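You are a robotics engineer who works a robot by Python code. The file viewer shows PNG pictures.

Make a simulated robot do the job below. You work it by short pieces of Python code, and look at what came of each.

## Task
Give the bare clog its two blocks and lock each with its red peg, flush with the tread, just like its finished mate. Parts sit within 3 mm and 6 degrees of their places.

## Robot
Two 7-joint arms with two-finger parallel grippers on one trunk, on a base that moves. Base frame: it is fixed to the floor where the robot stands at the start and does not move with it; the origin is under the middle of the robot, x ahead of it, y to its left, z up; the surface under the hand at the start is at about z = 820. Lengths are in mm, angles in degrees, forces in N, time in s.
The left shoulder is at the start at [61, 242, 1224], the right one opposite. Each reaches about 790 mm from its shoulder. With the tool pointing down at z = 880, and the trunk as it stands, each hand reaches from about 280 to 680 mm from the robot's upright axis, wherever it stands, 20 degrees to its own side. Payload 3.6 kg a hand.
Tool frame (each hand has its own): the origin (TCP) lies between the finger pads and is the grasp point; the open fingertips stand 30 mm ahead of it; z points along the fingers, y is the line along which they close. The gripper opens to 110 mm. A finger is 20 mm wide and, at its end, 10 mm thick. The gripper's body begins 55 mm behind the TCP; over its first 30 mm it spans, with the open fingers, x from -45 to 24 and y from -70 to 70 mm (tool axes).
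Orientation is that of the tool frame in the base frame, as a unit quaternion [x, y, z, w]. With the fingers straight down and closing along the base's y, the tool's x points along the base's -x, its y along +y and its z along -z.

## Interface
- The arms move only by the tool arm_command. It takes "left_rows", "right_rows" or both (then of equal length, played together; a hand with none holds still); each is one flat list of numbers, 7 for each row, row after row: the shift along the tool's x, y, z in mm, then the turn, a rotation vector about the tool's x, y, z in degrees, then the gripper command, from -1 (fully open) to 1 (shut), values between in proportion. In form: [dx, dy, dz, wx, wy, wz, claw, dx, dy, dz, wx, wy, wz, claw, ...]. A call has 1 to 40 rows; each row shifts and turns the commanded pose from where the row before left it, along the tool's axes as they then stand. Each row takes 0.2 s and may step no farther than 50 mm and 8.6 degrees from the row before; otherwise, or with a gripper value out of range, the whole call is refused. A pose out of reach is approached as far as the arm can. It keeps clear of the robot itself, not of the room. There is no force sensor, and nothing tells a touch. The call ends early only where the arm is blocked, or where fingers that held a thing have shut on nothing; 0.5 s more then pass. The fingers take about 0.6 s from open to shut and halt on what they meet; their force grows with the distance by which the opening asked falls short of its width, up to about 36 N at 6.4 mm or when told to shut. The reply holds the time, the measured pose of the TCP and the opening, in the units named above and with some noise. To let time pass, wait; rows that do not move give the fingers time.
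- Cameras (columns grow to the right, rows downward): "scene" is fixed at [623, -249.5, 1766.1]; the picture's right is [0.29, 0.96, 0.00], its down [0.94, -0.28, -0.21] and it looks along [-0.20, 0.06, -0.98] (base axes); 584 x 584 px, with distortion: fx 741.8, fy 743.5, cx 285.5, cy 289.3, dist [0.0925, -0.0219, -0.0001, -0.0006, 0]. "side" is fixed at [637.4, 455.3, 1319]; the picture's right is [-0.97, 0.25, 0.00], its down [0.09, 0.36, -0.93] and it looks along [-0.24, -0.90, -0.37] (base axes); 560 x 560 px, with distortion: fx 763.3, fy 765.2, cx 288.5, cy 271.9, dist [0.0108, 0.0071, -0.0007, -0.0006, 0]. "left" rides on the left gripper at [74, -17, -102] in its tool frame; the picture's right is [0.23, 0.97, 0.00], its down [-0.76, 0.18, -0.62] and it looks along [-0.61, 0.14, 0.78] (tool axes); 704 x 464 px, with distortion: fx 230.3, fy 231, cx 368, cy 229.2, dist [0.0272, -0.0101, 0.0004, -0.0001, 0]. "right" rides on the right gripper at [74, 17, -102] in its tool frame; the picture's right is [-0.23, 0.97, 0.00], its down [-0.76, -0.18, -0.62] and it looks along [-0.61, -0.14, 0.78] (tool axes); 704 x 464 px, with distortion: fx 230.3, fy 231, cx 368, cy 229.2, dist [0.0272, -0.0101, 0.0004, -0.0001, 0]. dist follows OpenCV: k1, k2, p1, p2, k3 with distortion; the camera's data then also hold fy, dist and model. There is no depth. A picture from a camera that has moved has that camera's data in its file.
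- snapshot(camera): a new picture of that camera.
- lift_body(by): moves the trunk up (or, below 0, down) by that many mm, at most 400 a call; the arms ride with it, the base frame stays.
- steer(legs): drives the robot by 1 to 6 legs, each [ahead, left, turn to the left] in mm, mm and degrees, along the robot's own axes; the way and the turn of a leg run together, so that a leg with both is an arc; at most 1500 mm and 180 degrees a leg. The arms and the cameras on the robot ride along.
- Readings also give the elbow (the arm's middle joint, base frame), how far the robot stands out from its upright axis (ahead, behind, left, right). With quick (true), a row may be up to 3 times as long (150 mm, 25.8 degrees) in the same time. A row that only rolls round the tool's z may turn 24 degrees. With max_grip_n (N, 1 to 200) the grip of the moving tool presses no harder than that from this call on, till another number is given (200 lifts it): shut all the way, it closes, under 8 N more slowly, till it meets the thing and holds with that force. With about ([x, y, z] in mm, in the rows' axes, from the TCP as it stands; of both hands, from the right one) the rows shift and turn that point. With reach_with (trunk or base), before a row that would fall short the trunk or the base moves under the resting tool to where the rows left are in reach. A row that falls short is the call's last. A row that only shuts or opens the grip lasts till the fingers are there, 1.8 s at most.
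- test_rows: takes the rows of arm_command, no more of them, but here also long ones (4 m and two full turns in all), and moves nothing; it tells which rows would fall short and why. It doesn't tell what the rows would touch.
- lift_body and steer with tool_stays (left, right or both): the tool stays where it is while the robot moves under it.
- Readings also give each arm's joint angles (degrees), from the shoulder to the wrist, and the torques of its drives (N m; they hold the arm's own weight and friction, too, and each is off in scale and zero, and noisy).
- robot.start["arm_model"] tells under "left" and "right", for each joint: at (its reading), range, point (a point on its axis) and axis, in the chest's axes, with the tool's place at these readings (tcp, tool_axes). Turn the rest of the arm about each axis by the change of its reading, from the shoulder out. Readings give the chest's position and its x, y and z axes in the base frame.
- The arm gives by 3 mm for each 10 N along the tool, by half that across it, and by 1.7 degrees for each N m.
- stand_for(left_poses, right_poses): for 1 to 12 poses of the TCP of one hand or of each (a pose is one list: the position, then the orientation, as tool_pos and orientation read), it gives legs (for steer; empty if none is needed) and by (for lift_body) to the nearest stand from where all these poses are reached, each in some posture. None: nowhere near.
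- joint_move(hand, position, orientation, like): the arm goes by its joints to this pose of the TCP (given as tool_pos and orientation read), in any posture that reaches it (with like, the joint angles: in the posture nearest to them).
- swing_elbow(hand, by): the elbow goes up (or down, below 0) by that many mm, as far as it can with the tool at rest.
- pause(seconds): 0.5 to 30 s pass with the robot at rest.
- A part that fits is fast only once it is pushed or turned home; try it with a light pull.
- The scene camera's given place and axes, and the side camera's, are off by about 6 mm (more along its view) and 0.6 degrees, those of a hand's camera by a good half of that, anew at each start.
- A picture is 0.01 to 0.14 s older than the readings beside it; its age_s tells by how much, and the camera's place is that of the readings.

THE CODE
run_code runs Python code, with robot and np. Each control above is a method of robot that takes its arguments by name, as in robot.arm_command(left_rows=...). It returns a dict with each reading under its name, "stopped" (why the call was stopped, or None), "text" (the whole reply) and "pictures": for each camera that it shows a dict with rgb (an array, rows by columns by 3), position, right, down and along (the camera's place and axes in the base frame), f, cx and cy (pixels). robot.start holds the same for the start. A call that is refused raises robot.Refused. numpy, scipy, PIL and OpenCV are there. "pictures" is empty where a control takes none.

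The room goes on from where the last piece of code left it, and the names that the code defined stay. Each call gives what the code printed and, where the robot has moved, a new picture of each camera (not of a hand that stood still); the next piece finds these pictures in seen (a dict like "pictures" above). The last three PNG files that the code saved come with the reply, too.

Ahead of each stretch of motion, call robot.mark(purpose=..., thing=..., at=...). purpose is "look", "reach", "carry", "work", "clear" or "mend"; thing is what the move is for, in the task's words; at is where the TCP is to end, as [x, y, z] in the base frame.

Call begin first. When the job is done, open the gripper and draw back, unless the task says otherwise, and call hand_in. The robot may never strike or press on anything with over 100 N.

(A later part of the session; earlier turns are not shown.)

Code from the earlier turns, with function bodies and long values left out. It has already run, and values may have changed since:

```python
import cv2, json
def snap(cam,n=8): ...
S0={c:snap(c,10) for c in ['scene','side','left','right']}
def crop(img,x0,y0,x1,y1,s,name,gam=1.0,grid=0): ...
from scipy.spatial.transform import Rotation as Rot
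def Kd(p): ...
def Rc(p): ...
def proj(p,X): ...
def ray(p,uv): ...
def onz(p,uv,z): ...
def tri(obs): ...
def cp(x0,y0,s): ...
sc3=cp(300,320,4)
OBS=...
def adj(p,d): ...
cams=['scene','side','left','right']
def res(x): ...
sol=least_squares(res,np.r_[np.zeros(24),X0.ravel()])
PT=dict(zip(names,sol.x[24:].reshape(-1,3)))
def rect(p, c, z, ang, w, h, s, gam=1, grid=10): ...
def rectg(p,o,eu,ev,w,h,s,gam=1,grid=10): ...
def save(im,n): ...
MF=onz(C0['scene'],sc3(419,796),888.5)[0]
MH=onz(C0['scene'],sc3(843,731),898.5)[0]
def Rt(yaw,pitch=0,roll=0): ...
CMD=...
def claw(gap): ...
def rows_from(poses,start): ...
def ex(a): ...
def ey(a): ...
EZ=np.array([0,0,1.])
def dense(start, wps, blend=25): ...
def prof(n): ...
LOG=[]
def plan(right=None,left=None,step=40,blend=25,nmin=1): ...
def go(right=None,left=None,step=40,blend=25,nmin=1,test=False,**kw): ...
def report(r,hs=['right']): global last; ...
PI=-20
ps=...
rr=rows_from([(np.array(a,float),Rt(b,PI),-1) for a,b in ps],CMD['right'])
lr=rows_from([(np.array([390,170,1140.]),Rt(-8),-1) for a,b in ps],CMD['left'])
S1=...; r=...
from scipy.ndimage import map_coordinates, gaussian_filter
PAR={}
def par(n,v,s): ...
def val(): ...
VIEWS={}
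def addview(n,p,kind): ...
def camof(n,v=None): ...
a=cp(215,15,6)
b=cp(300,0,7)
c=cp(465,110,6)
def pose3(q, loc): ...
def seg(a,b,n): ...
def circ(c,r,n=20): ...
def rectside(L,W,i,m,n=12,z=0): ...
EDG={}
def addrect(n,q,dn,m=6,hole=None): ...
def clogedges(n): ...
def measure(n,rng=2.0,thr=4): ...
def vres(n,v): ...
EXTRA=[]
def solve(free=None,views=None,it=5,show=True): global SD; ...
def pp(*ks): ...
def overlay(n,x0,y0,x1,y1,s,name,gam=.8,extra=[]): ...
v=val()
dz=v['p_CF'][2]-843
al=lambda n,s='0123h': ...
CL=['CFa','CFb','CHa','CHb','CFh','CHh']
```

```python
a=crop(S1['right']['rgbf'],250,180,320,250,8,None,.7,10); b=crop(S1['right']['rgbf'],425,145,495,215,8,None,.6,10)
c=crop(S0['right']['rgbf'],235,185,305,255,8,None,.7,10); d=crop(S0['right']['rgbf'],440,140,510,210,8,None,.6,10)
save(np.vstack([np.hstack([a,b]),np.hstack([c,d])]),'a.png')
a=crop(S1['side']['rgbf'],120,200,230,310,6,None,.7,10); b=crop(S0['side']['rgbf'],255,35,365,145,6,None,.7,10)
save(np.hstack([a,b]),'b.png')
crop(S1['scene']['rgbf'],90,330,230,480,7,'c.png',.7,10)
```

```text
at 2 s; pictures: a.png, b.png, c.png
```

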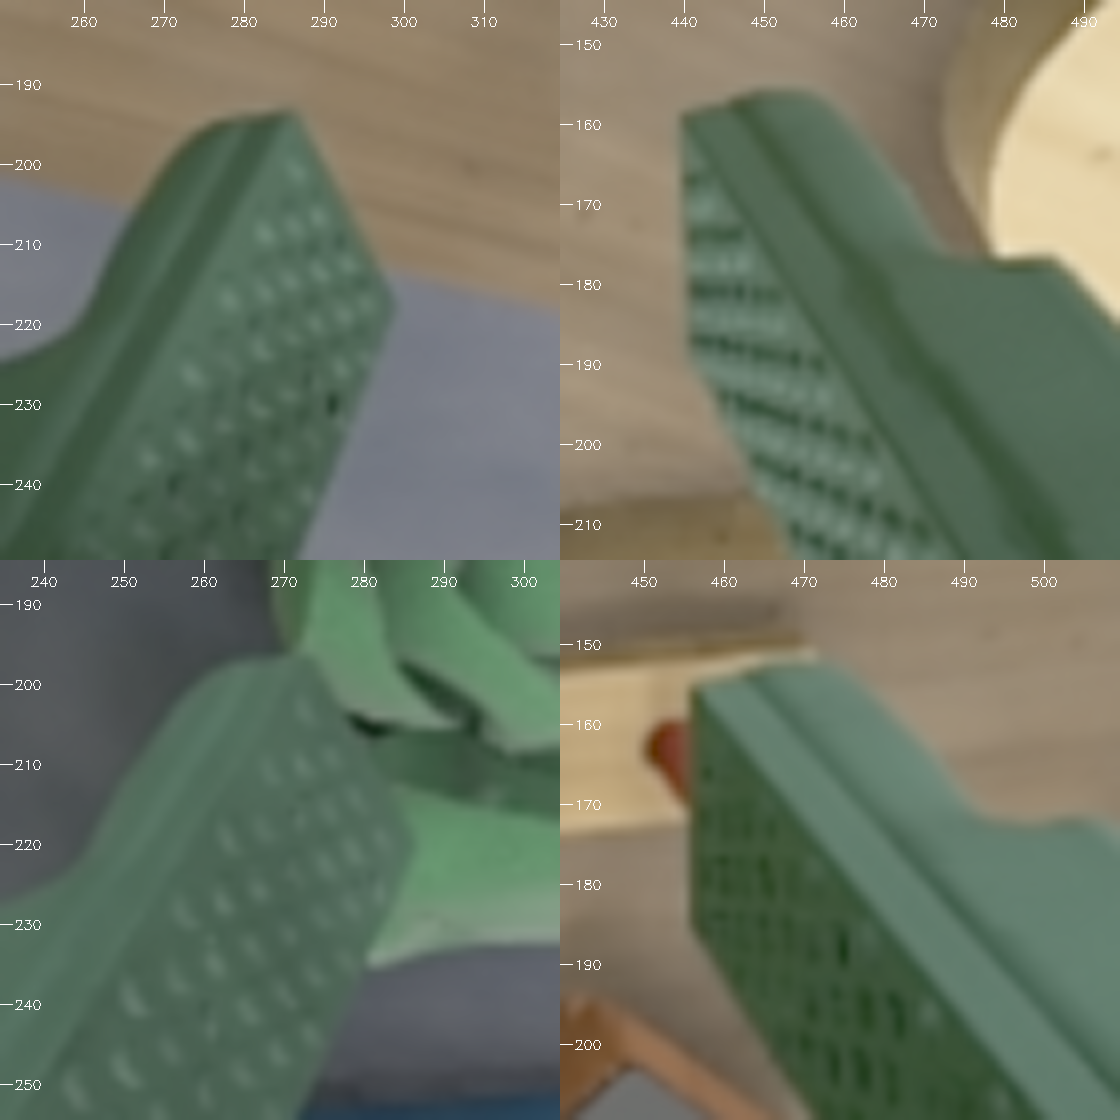

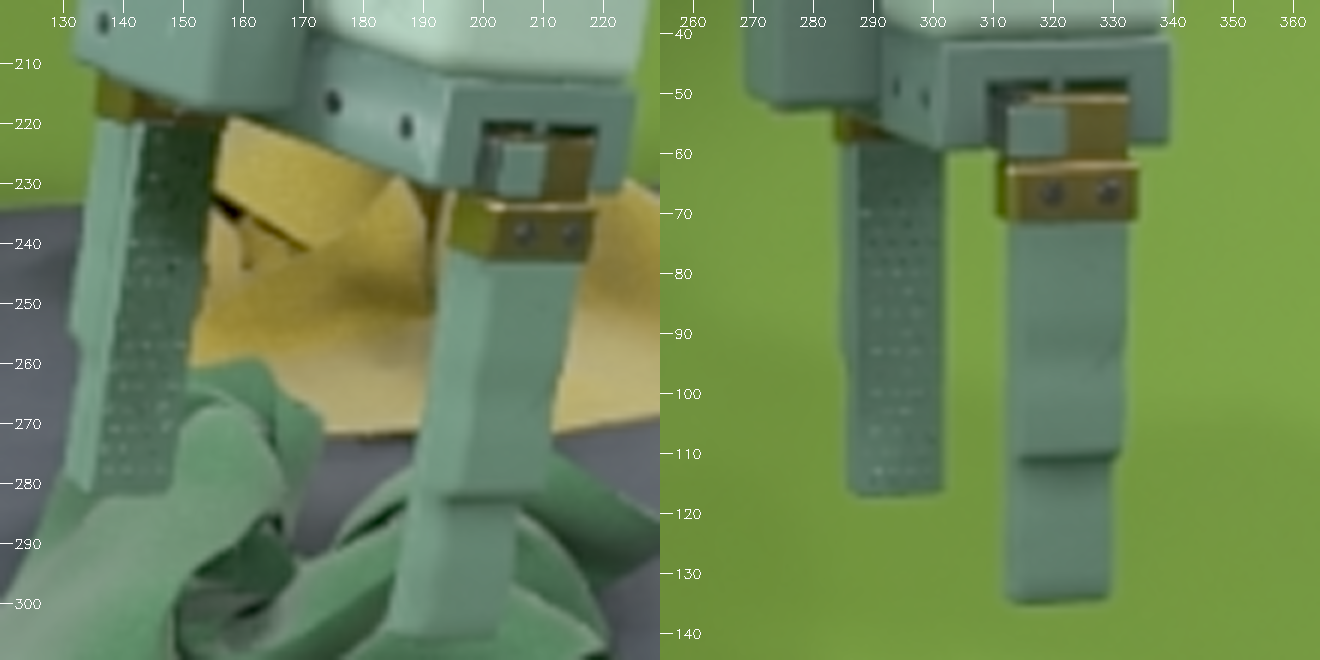

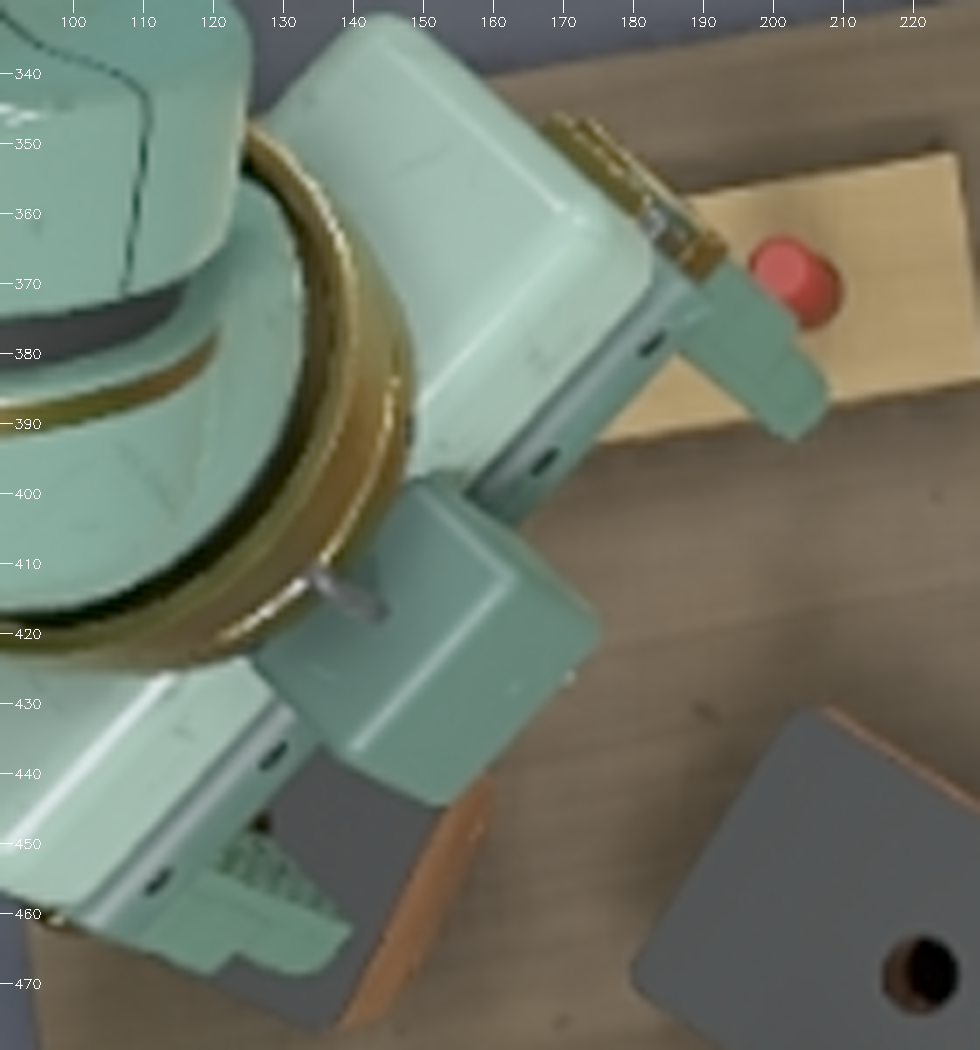

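```python
def mountR(h):
    s=1 if h=='right' else -1
    r=np.array([-s*.2272,.9738,0]); a=np.array([-.6074,-s*.1417,.7817]); r/=np.linalg.norm(r); a-=r*(a@r); a/=np.linalg.norm(a)
    return np.array([r,np.cross(a,r),a]).T, np.array([74.3,s*17.35,-102])
def toolof(n,v=None):
    v=v or val(); V=VIEWS[n]; p=adj(V['p'],v['v_'+n]); M,t=mountR(V['kind']); R=Rc(p)@M.T
    return p['position']-R@t,R
par('fing',[10,0,30],[.5,.3,.4])
FO=[]
def fingpt(v,hv,gap,sx,sy):
    p,R=toolof(hv,v); f=v['fing']; return p+R@np.array([sx*f[0],sy*(gap/2+f[1]),f[2]])
def fres(v): return np.concatenate([(proj(camof(cv,v),fingpt(v,hv,g,sx,sy))[0]-uv)/sg for cv,hv,g,sx,sy,uv,sg in FO])
a=cp(250,180,8);b=cp(425,145,8);c=cp(235,185,8);d=cp(440,140,8)
FO+=[('right1','right1',92.2,1,-1,a(293,108),.4),('right1','right1',92.2,-1,-1,a(398,303),.4),('right1','right1',92.2,1,1,b(120,116),.4),('right1','right1',92.2,-1,1,b(129,362),.6)]
FO+=[('right0','right0',110,1,-1,c(303,92),.5),('right0','right0',110,-1,-1,c(416,283),.5),('right0','right0',110,1,1,d(131,126),.4),('right0','right0',110,-1,1,d(131,367),.5)]
a=cp(90,330,7);b=cp(255,35,6);c=cp(120,200,6)
FO+=[('scene0','right1',92.2,-1,-1,a(350,930),.5),('scene0','right1',92.2,-1,1,a(789,441),.5),('side0','right0',110,1,-1,b(284,493),.5),('side0','right0',110,-1,-1,b(198,496),.8),('side0','right1',92.2,-1,-1,c(95,492),.6),('side0','right1',92.2,1,-1,c(168,494),.8)]
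EXTRA[:]=[fres]
print(fres(val()).reshape(-1,2))
par('dK',[40,120],3); PAR['K'][0][:3]=sum(val()['p_'+k] for k in 'ABCD')/4
par('tread',2.5,1); par('hF',36,3); par('hH',46,3)
def addblock(n,dn,hn):
    for i in range(4):
        EDG[n+'t'+str(i)]=(lambda v,i=i: pose3(v[n],rectside(v[dn][0],v[dn][1],i,6,z=-v['tread'][0])))
        EDG[n+'b'+str(i)]=(lambda v,i=i: pose3(v[n],rectside(v[dn][0],v[dn][1],i,6,z=-v[hn][0])))
for n in['F','MF']: addblock(n,'dF','hF')
for n in['H','MH']: addblock(n,'dH','hH')
def auto(view,n,sides='0123',hole=True):
    v=val(); c=camof(view)['position']; out=[n+'h'] if hole else []
    ctr=EDG[n+'h'](v).mean(0)
    for i in sides:
        m=EDG[n+i](v).mean(0); nn=(m-ctr)/np.linalg.norm(m-ctr); d=nn@(c-m)/np.linalg.norm(c-m)
        if d<0.005: out.append(n+i)
        elif d>.08: out.append(n+'t'+i)
    return out
VIEWS['scene0']['edges']=sum([auto('scene0',n) for n in['F','H','MF','MH']],[])+al('K','0123')+CL
VIEWS['side0']['edges']=auto('side0','F')+auto('side0','H')+al('K','123')+['CFa','CFh',('MF3',range(5))]
VIEWS['right0']['edges']=auto('right0','F')+auto('right0','H')+['K3','CFb','CHb','CFh']
VIEWS['left0']['edges']=auto('left0','H')+al('K','013')+CL
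VIEWS['right1']['edges']=auto('right1','F')+auto('right1','H')+al('K','12')+['CFb','CHb','CFh']
VIEWS['left1']['edges']=al('K','01')+auto('left1','F')+['CFa','CFh']
solve(it=4)
for rng in(2.,1.5):
    for n in VIEWS: measure(n,rng)
    solve(it=4)
ALLP=['scene','side','m_right','m_left','fing','F','H','MF','MH','K','C','dF','dH','dK','dC','rh','rc','tread','p_P1','p_P2','p_bc']
pp(*ALLP,'v_right0','v_right1'); print(fres(val()).reshape(-1,2).T)
for n in['right0','right1']: print(toolof(n)[0])
```

```text
[[ 2.75 -0.16]
 [ 2.74  2.01]
 [-7.28  2.13]
 [-4.27  0.73]
 [ 3.47 -0.43]
 [ 3.33  1.51]
 [-8.04  2.45]
 [-6.24  3.6 ]
 [ 3.51 -2.27]
 [ 2.11  1.53]
 [-0.69  0.53]
 [-0.87  0.61]
 [-1.84  1.07]
 [ 0.55 -0.18]]
{'scene0': (393, 0.67), 'side0': (153, 0.65), 'left0': (195, 0.69), 'right0': (138, 0.62), 'right1': (183, 0.67), 'left1': (64, 0.78)}
{'scene0': (366, 0.67), 'side0': (220, 0.52), 'left0': (223, 0.44), 'right0': (222, 0.53), 'right1': (208, 0.47), 'left1': (111, 0.52)}
{'scene0': (340, 0.52), 'side0': (209, 0.34), 'left0': (223, 0.41), 'right0': (222, 0.51), 'right1': (215, 0.45), 'left1': (109, 0.43)}
scene [ 3.62 -4.16  0.8   0.13 -0.34 -0.49] +- [2.08 1.97 1.49 0.13 0.14 0.09]
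side [-5.31  2.68  7.27  0.13 -0.17  0.03] +- [1.66 1.83 1.97 0.11 0.1  0.09]
m_right [ 2.37  0.73  7.8  -0.11  0.22  0.3 ] +- [0.28 0.37 0.49 0.1  0.09 0.07]
m_left [-0.37 -1.1  -1.93  0.31  0.38 -0.2 ] +- [1.22 1.35 1.04 0.14 0.11 0.1 ]
fing [ 9.68  0.69 29.93] +- [0.1  0.16 0.39]
F [ 630.36 -329.59  873.55   40.99] +- [0.6  0.54 0.77 0.21]
H [ 573.9  -430.52  883.25   48.04] +- [0.54 0.51 0.76 0.25]
MF [ 743.82 -145.85  886.73   -7.74] +- [0.85 0.82 0.87 0.4 ]
MH [759.84 -27.9  894.29  -7.82] +- [1.35 1.62 5.36 0.43]
K [ 477.23 -375.65  823.94   -7.77] +- [0.56 0.69 0.87 0.26]
C [ 589.45 -124.48  850.65   -7.75] +- [0.71 0.74 0.84 0.13]
dF [83.13 54.39] +- [0.28 0.21]
dH [59.68 46.09] +- [0.22 0.2 ]
dK [ 39.96 117.33] +- [0.4  0.85]
dC [118.19  34.04  26.07   8.77] +- [0.28 0.17 0.2  0.16]
rh [6.26] +- [0.05]
rc [5.98] +- [0.07]
tread [3.07] +- [0.17]
p_P1 [ 504.04 -379.34  892.17] +- [0.51 0.48 0.79]
p_P2 [ 512.   -319.95  882.26] +- [0.54 0.53 0.79]
p_bc [ 443.49 -461.16  827.26] +- [0.6  0.64 1.  ]
v_right0 [ 0.07  0.08 -0.22  0.02 -0.02 -0.03] +- [0.44 0.43 0.43 0.06 0.07 0.06]
v_right1 [0.13 0.09 0.09 0.03 0.02 0.01] +- [0.44 0.42 0.43 0.06 0.07 0.06]
[[-0.05 -0.56 -0.23 -0.04  0.97  0.42 -0.44 -0.72  0.17  0.81 -0.4  -0.11 -0.81  0.78]
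 [-0.16  0.67 -0.13 -1.63 -0.35  0.53  0.07  0.67 -1.82 -0.1  -0.71 -0.16  0.27 -0.79]]
[ 370.24 -459.2  1171.86]
[ 559.16 -366.75 1005.49]
at 2 s; pictures: none, as the robot has not moved
```

```python
PAR['m_right'][2][2]=5;PAR['m_left'][2][2]=5;PAR['scene'][2][2]=9;PAR['side'][2][1]=9
PAR['dK'][0][:]=[40,120]; PAR['K'][0][:3]=sum(val()['p_'+k] for k in 'ABCD')/4
for rng in(2.,1.5):
    for n in VIEWS: measure(n,rng)
    solve(it=4)
pp(*ALLP,'v_right0','v_right1')
```

```text
{'scene0': (400, 0.58), 'side0': (237, 0.47), 'left0': (243, 0.39), 'right0': (234, 0.5), 'right1': (236, 0.42), 'left1': (123, 0.49)}
{'scene0': (385, 0.49), 'side0': (227, 0.31), 'left0': (243, 0.38), 'right0': (234, 0.5), 'right1': (236, 0.41), 'left1': (118, 0.38)}
scene [ 3.27 -4.78  0.6   0.18 -0.36 -0.48] +- [2.   1.92 1.57 0.12 0.13 0.09]
side [-5.41  2.49  7.66  0.16 -0.19  0.03] +- [1.64 1.9  1.79 0.09 0.1  0.09]
m_right [ 2.29  0.63  8.06 -0.11  0.24  0.32] +- [0.28 0.37 0.5  0.1  0.09 0.07]
m_left [-0.66 -1.08 -2.18  0.32  0.43 -0.2 ] +- [1.22 1.3  1.14 0.13 0.11 0.1 ]
fing [ 9.67  0.63 30.05] +- [0.1  0.16 0.39]
F [ 630.36 -329.46  873.5    40.99] +- [0.61 0.54 0.78 0.21]
H [ 573.94 -430.36  883.15   47.98] +- [0.54 0.5  0.75 0.24]
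MF [ 743.92 -145.61  886.87   -7.65] +- [0.86 0.84 0.87 0.38]
MH [760.46 -27.19 891.94  -7.72] +- [1.32 1.59 5.09 0.43]
K [ 508.33 -349.37  844.08   -7.76] +- [0.54 0.51 0.8  0.14]
C [ 589.46 -124.37  850.68   -7.75] +- [0.71 0.77 0.84 0.13]
dF [83.04 54.31] +- [0.28 0.21]
dH [59.58 46.08] +- [0.22 0.2 ]
dK [ 39.93 119.85] +- [0.2 0.3]
dC [118.22  34.05  26.08   8.78] +- [0.29 0.18 0.2  0.16]
rh [6.24] +- [0.05]
rc [5.98] +- [0.07]
tread [3.1] +- [0.16]
p_P1 [ 504.1  -379.22  892.07] +- [0.51 0.48 0.79]
p_P2 [ 512.05 -319.85  882.18] +- [0.54 0.53 0.8 ]
p_bc [ 443.55 -460.96  827.06] +- [0.6  0.63 1.  ]
v_right0 [ 0.07  0.07 -0.25  0.03 -0.02 -0.02] +- [0.44 0.43 0.43 0.06 0.07 0.06]
v_right1 [0.08 0.11 0.17 0.04 0.02 0.01] +- [0.44 0.42 0.44 0.06 0.07 0.06]
at 2 s; pictures: none, as the robot has not moved
```

```python
OFF=np.array([-.3,.5,.3])  # true = CMD + OFF
F=val()['F']; G=F[:3]-7*ex(F[3])+[0,0,.8]-OFF; print(G)
robot.mark(purpose='reach',thing='front block',at=[float(x) for x in G])
r=go(right=[(G+[0,0,42]-14*ex(41),Rt(41,PI),claw(80))],step=32,nmin=4)
S2={c:snap(c,8) for c in ['scene','side','right']}; S2['log']=LOG[-1]
crop(S2['right']['rgbf'],280,90,460,250,6,'a.png',.7,10)
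```

```text
[ 625.38 -334.55  874.  ]
right t 3.8 stopped None pos [ 612.9 -342.3  915.4] err [-1.92  1.44 -0.6 ] rot err [-0.18  0.26 -0.11] gap 81.7
  q [62.9, 41.1, -51.4, 64.1, 96.4, -88.1, -2.2] tau [12.22, 6.21, 4.76, 2.66, 0.01, 0.23, -0.01] chest [42.6, 0.0, 1226.0]
at 4 s; pictures: scene, right, side, a.png
```

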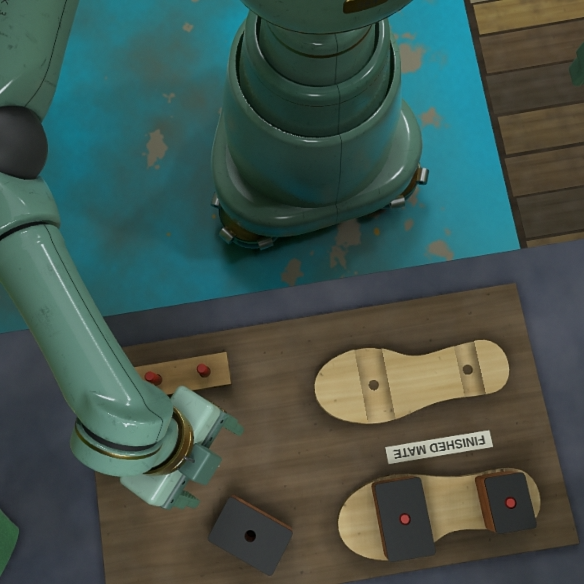

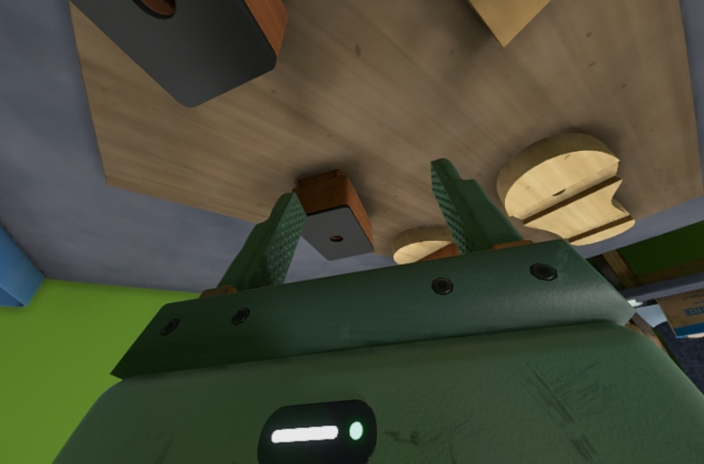

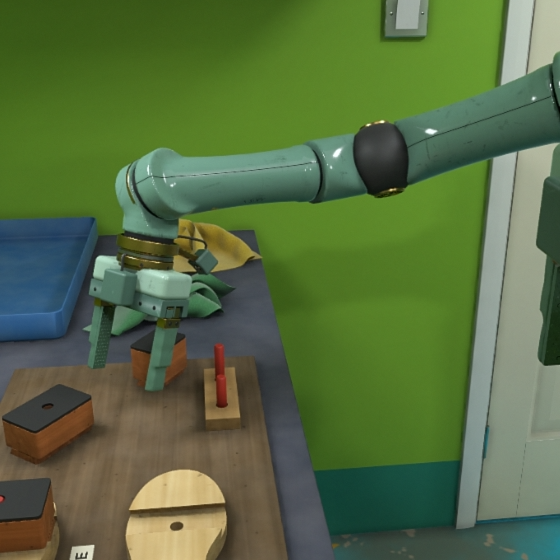

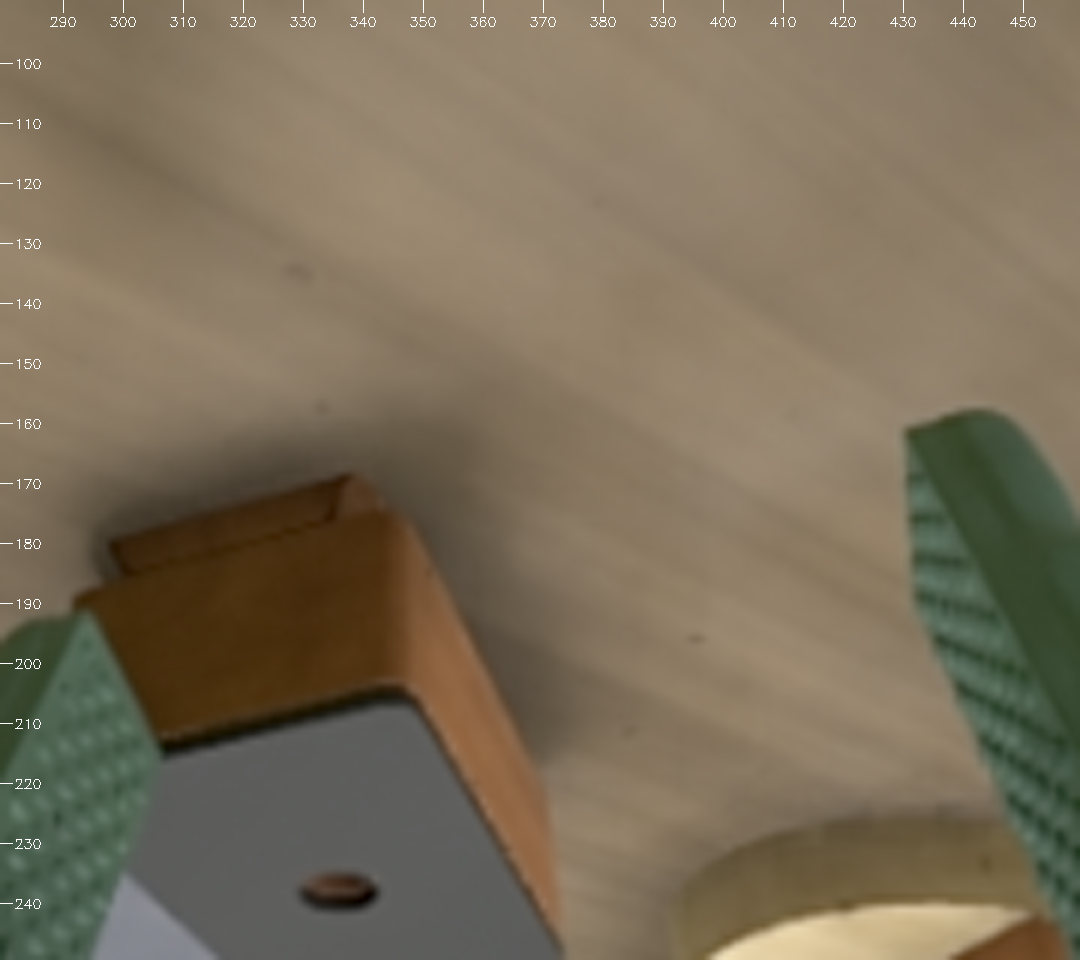

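```python
T={c:snap(c,2) for c in ['scene']}
print(np.abs(T['scene']['rgbf']-S2['scene']['rgbf']).max())
addview('scene2',S2['scene'],'scene'); addview('side2',S2['side'],'side'); addview('right2',S2['right'],'right')
p=onz(camof('scene2'),[250,535.5],873.4)[0]; print(p)
addrect('G',[*p,41],'dF',hole='rh'); addblock('G','dF','hF')
VIEWS['scene2']['edges']=auto('scene2','G')
for rng in(4,2): measure('scene2',rng); PAR['G'][2][2]=.3; solve(['G'],['scene2'])
PAR['G'][2][2]=30
pp('G')
overlay('scene2',80,320,560,584,3,'a.png',extra=CL+al('MF')+al('MH')+al('K','0123'))
overlay('right2',60,0,660,280,2,'b.png',extra=CL+al('G')+al('H')+al('K','0123'))
overlay('side2',0,320,280,560,4,'c.png',extra=CL+al('G')+al('H')+al('K','0123')+['Gb1','Gb2'])
```

```text
3.125
[ 710.29 -318.03  873.4 ]
{'scene2': (67, 0.93)}
{'scene2': (57, 0.61)}
G [ 710.34 -318.21  873.47   44.8 ] +- [0.12 0.12 0.3  0.33]
at 4 s; pictures: a.png, b.png, c.png
```

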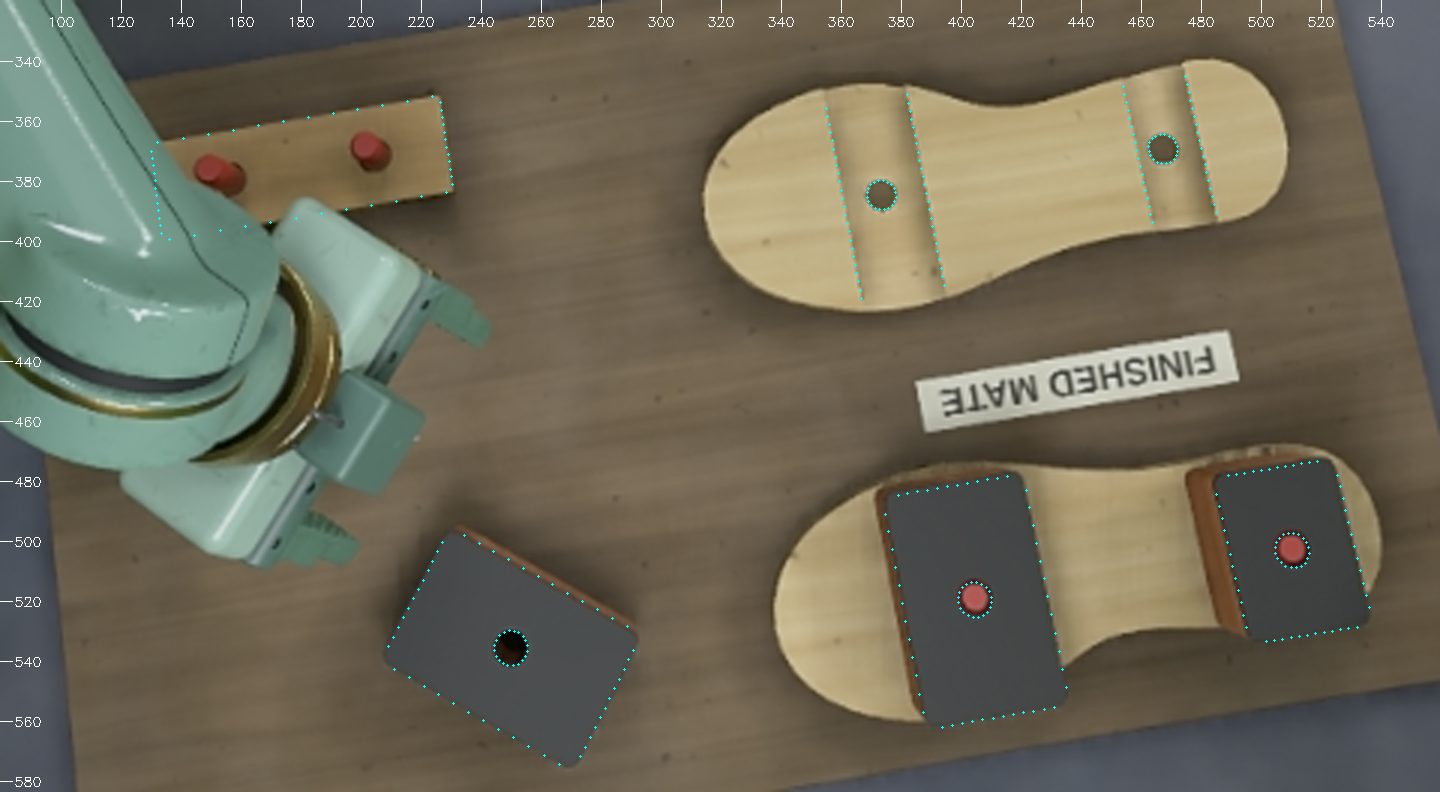

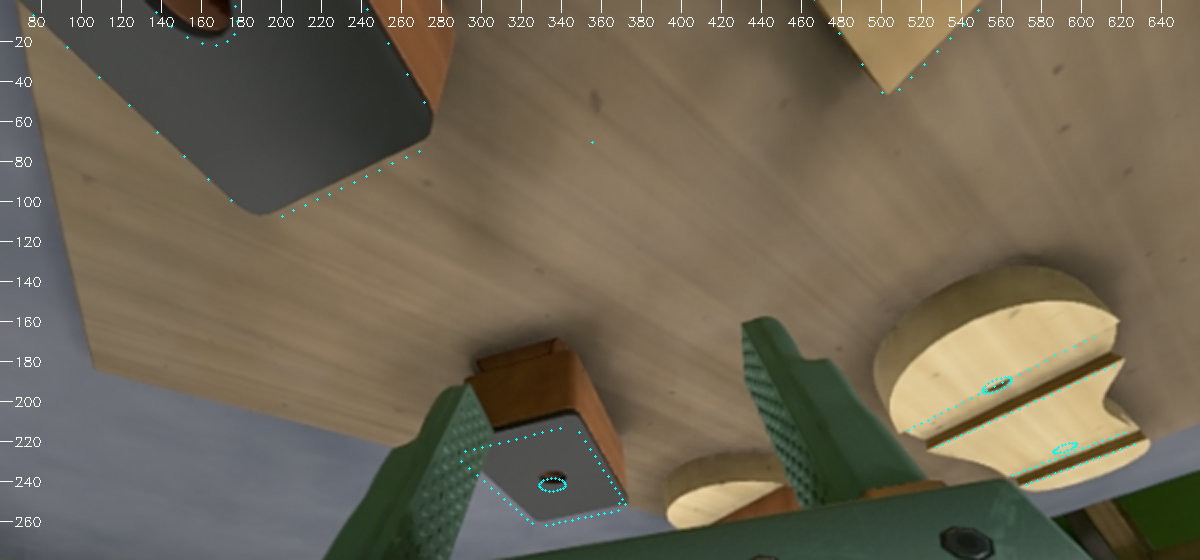

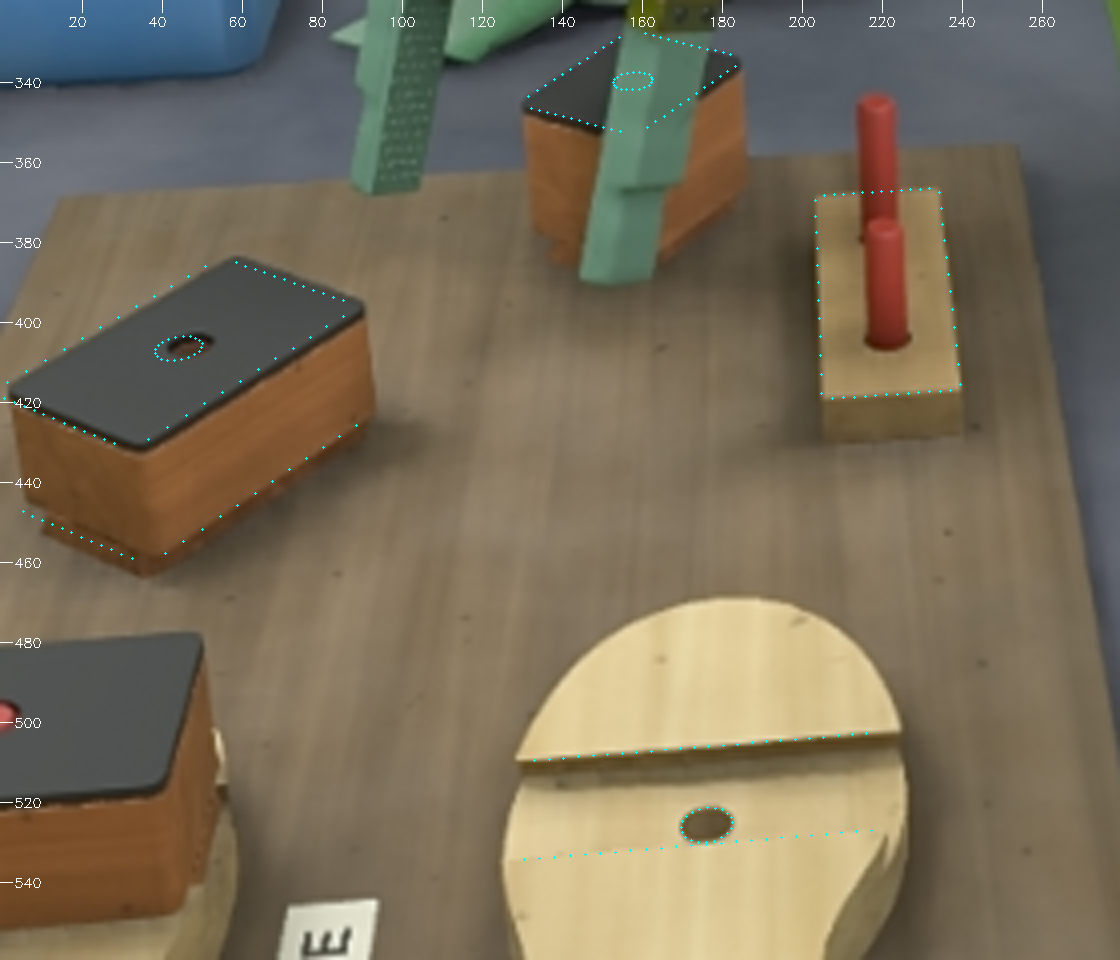

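```python
import time
time.sleep(1.0)
for c in ['scene','side','right']:
    r=robot.snapshot(camera=c); p=r['pictures'][c]; d=np.abs(gaussian_filter(p['rgb']-S2[c]['rgbf'],(1,1,0))).max(2)
    print(c,r['taken'],p['age_s'],S2[c]['age_s'],p['position'],S2[c]['position'],d.max(),(d>15).sum())
print(toolof('right2')[0],CMD['right'][0])
S2b={c:snap(c,8) for c in ['scene','side','right']}
a=crop(S2b['side']['rgbf'],0,375,110,475,6,None,.7,10); b=crop(S0['side']['rgbf'],65,360,175,460,6,None,.7,10)
save(np.hstack([a,b]),'a.png')
a=rect(dict(camof('scene2'),rgbf=S2b['scene']['rgbf']),val()['G'],873.4,44.8,100,110,6,.7); b=rect(camof('scene0'),val()['F'],873.4,41,100,110,6,.7)
save(np.hstack([a,b]),'b.png')
crop(S2b['right']['rgbf'],270,155,400,275,8,'c.png',.6,10)
```

```text
scene  0.091 0.091 [ 623.  -249.5 1766.1] [ 623.  -249.5 1766.1] 1.6853938853698134 0
side  0.098 0.098 [ 637.4  455.3 1319. ] [ 637.4  455.3 1319. ] 1.6411992152610544 0
right  0.104 0.104 [ 522.9 -397.8  986.6] [ 522.9 -397.8  986.6] 6.1386991966551125 0
[ 613.28 -342.62  915.81] [ 614.82 -343.74  916.  ]
at 4 s; pictures: a.png, b.png, c.png
```

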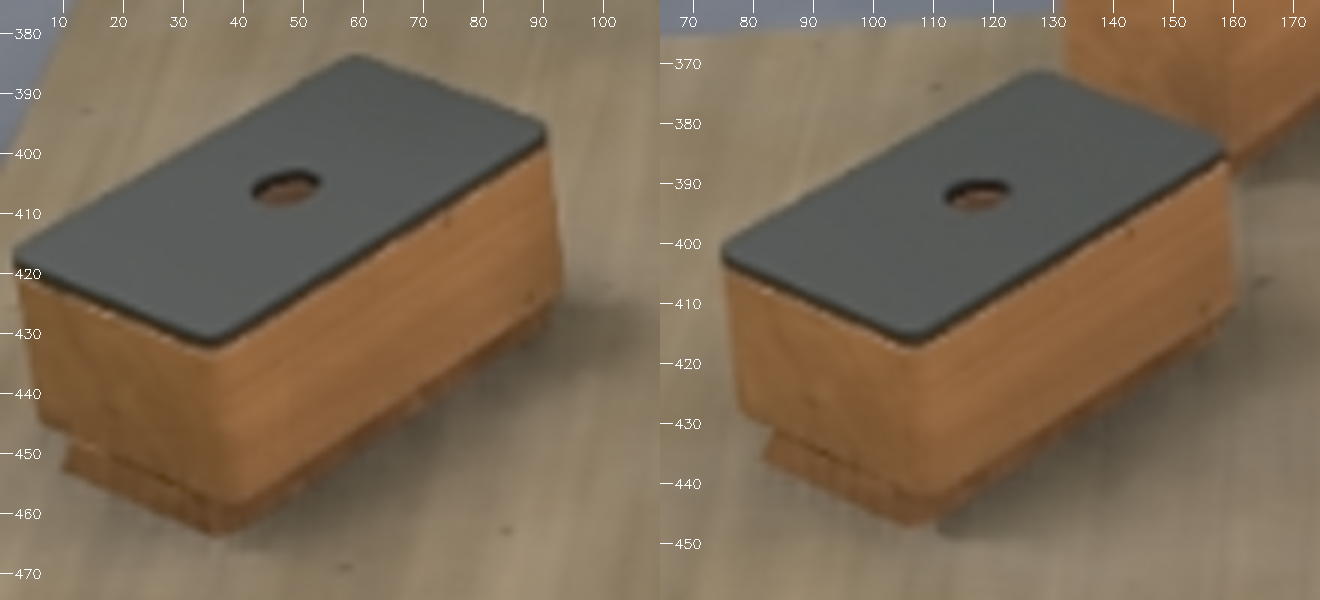

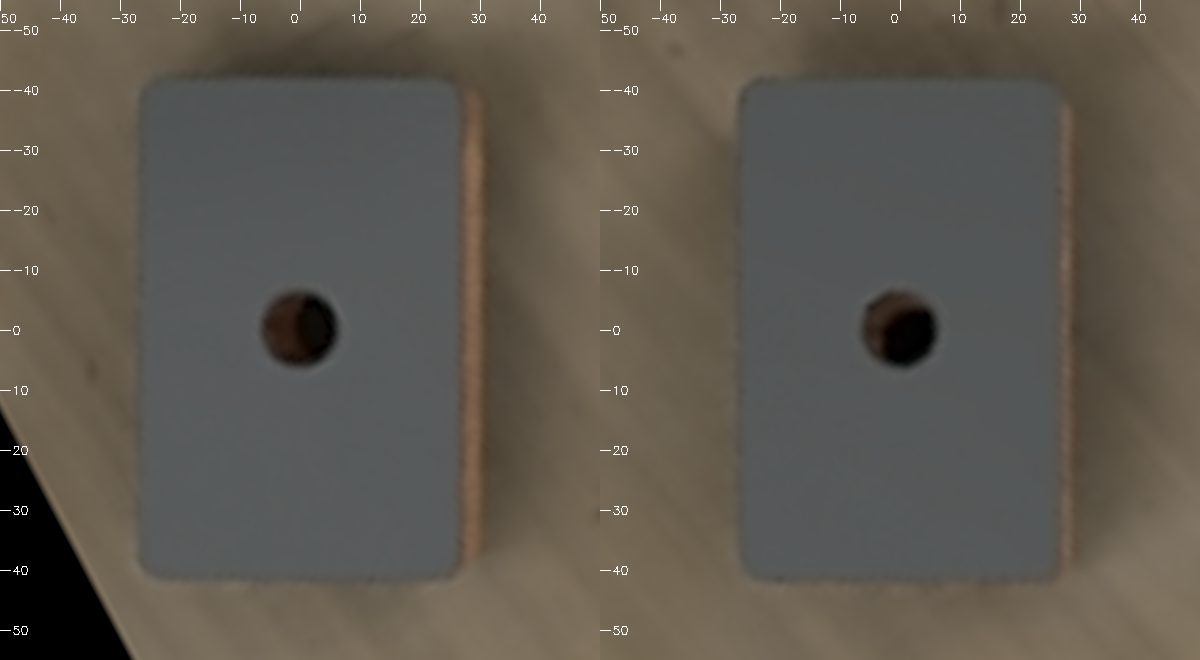

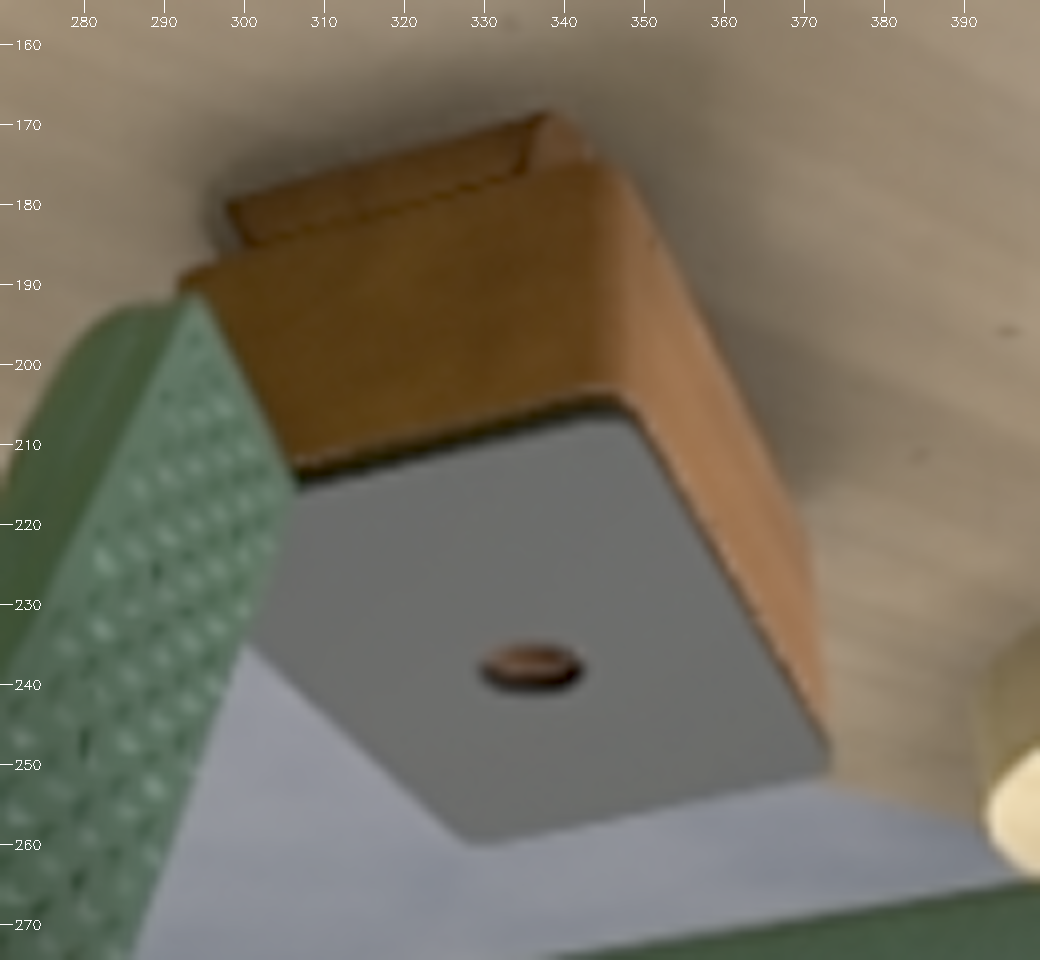

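```python
r=robot.pause(seconds=0.5); report(r)
S3={c:snap(c,8) for c in ['scene','side','right']}; S3['log']=LOG[-1]
for c in ['scene','side','right']:
    d=np.abs(gaussian_filter(S3[c]['rgbf']-S2[c]['rgbf'],(1,1,0))).max(2); print(c,S3[c]['age_s'],d.max(),(d>15).sum())
for n in['scene2','side2','right2']: del VIEWS[n]
del PAR['v_right2']
addview('scene3',S3['scene'],'scene'); addview('side3',S3['side'],'side'); addview('right3',S3['right'],'right')
print(toolof('right3')[0])
overlay('scene3',80,320,560,584,3,'a.png',extra=CL+al('G')+al('MF')+al('MH')+al('K','0123'))
overlay('right3',60,0,660,280,2,'b.png',extra=CL+al('G')+al('H')+al('K','0123'))
overlay('side3',0,320,280,560,4,'c.png',extra=CL+al('G')+al('H')+al('K','0123')+['Gb1','Gb2'])
```

```text
right t 4.4 stopped None pos [ 613.  -342.4  915.4] err [-1.82  1.34 -0.6 ] rot err [-0.19  0.02 -0.25] gap 81.7
  q [62.9, 41.2, -51.4, 64.2, 96.3, -88.0, -2.1] tau [12.76, 6.06, 4.83, 2.55, 0.09, 0.14, -0.03] chest [42.7, 0.0, 1226.0]
scene 0.099 55.70233522728808 748
side 0.106 81.16660954334515 2529
right 0.111 77.26559678993698 4337
[ 613.34 -342.61  915.82]
at 4 s; pictures: scene, side, a.png, b.png, c.png
```

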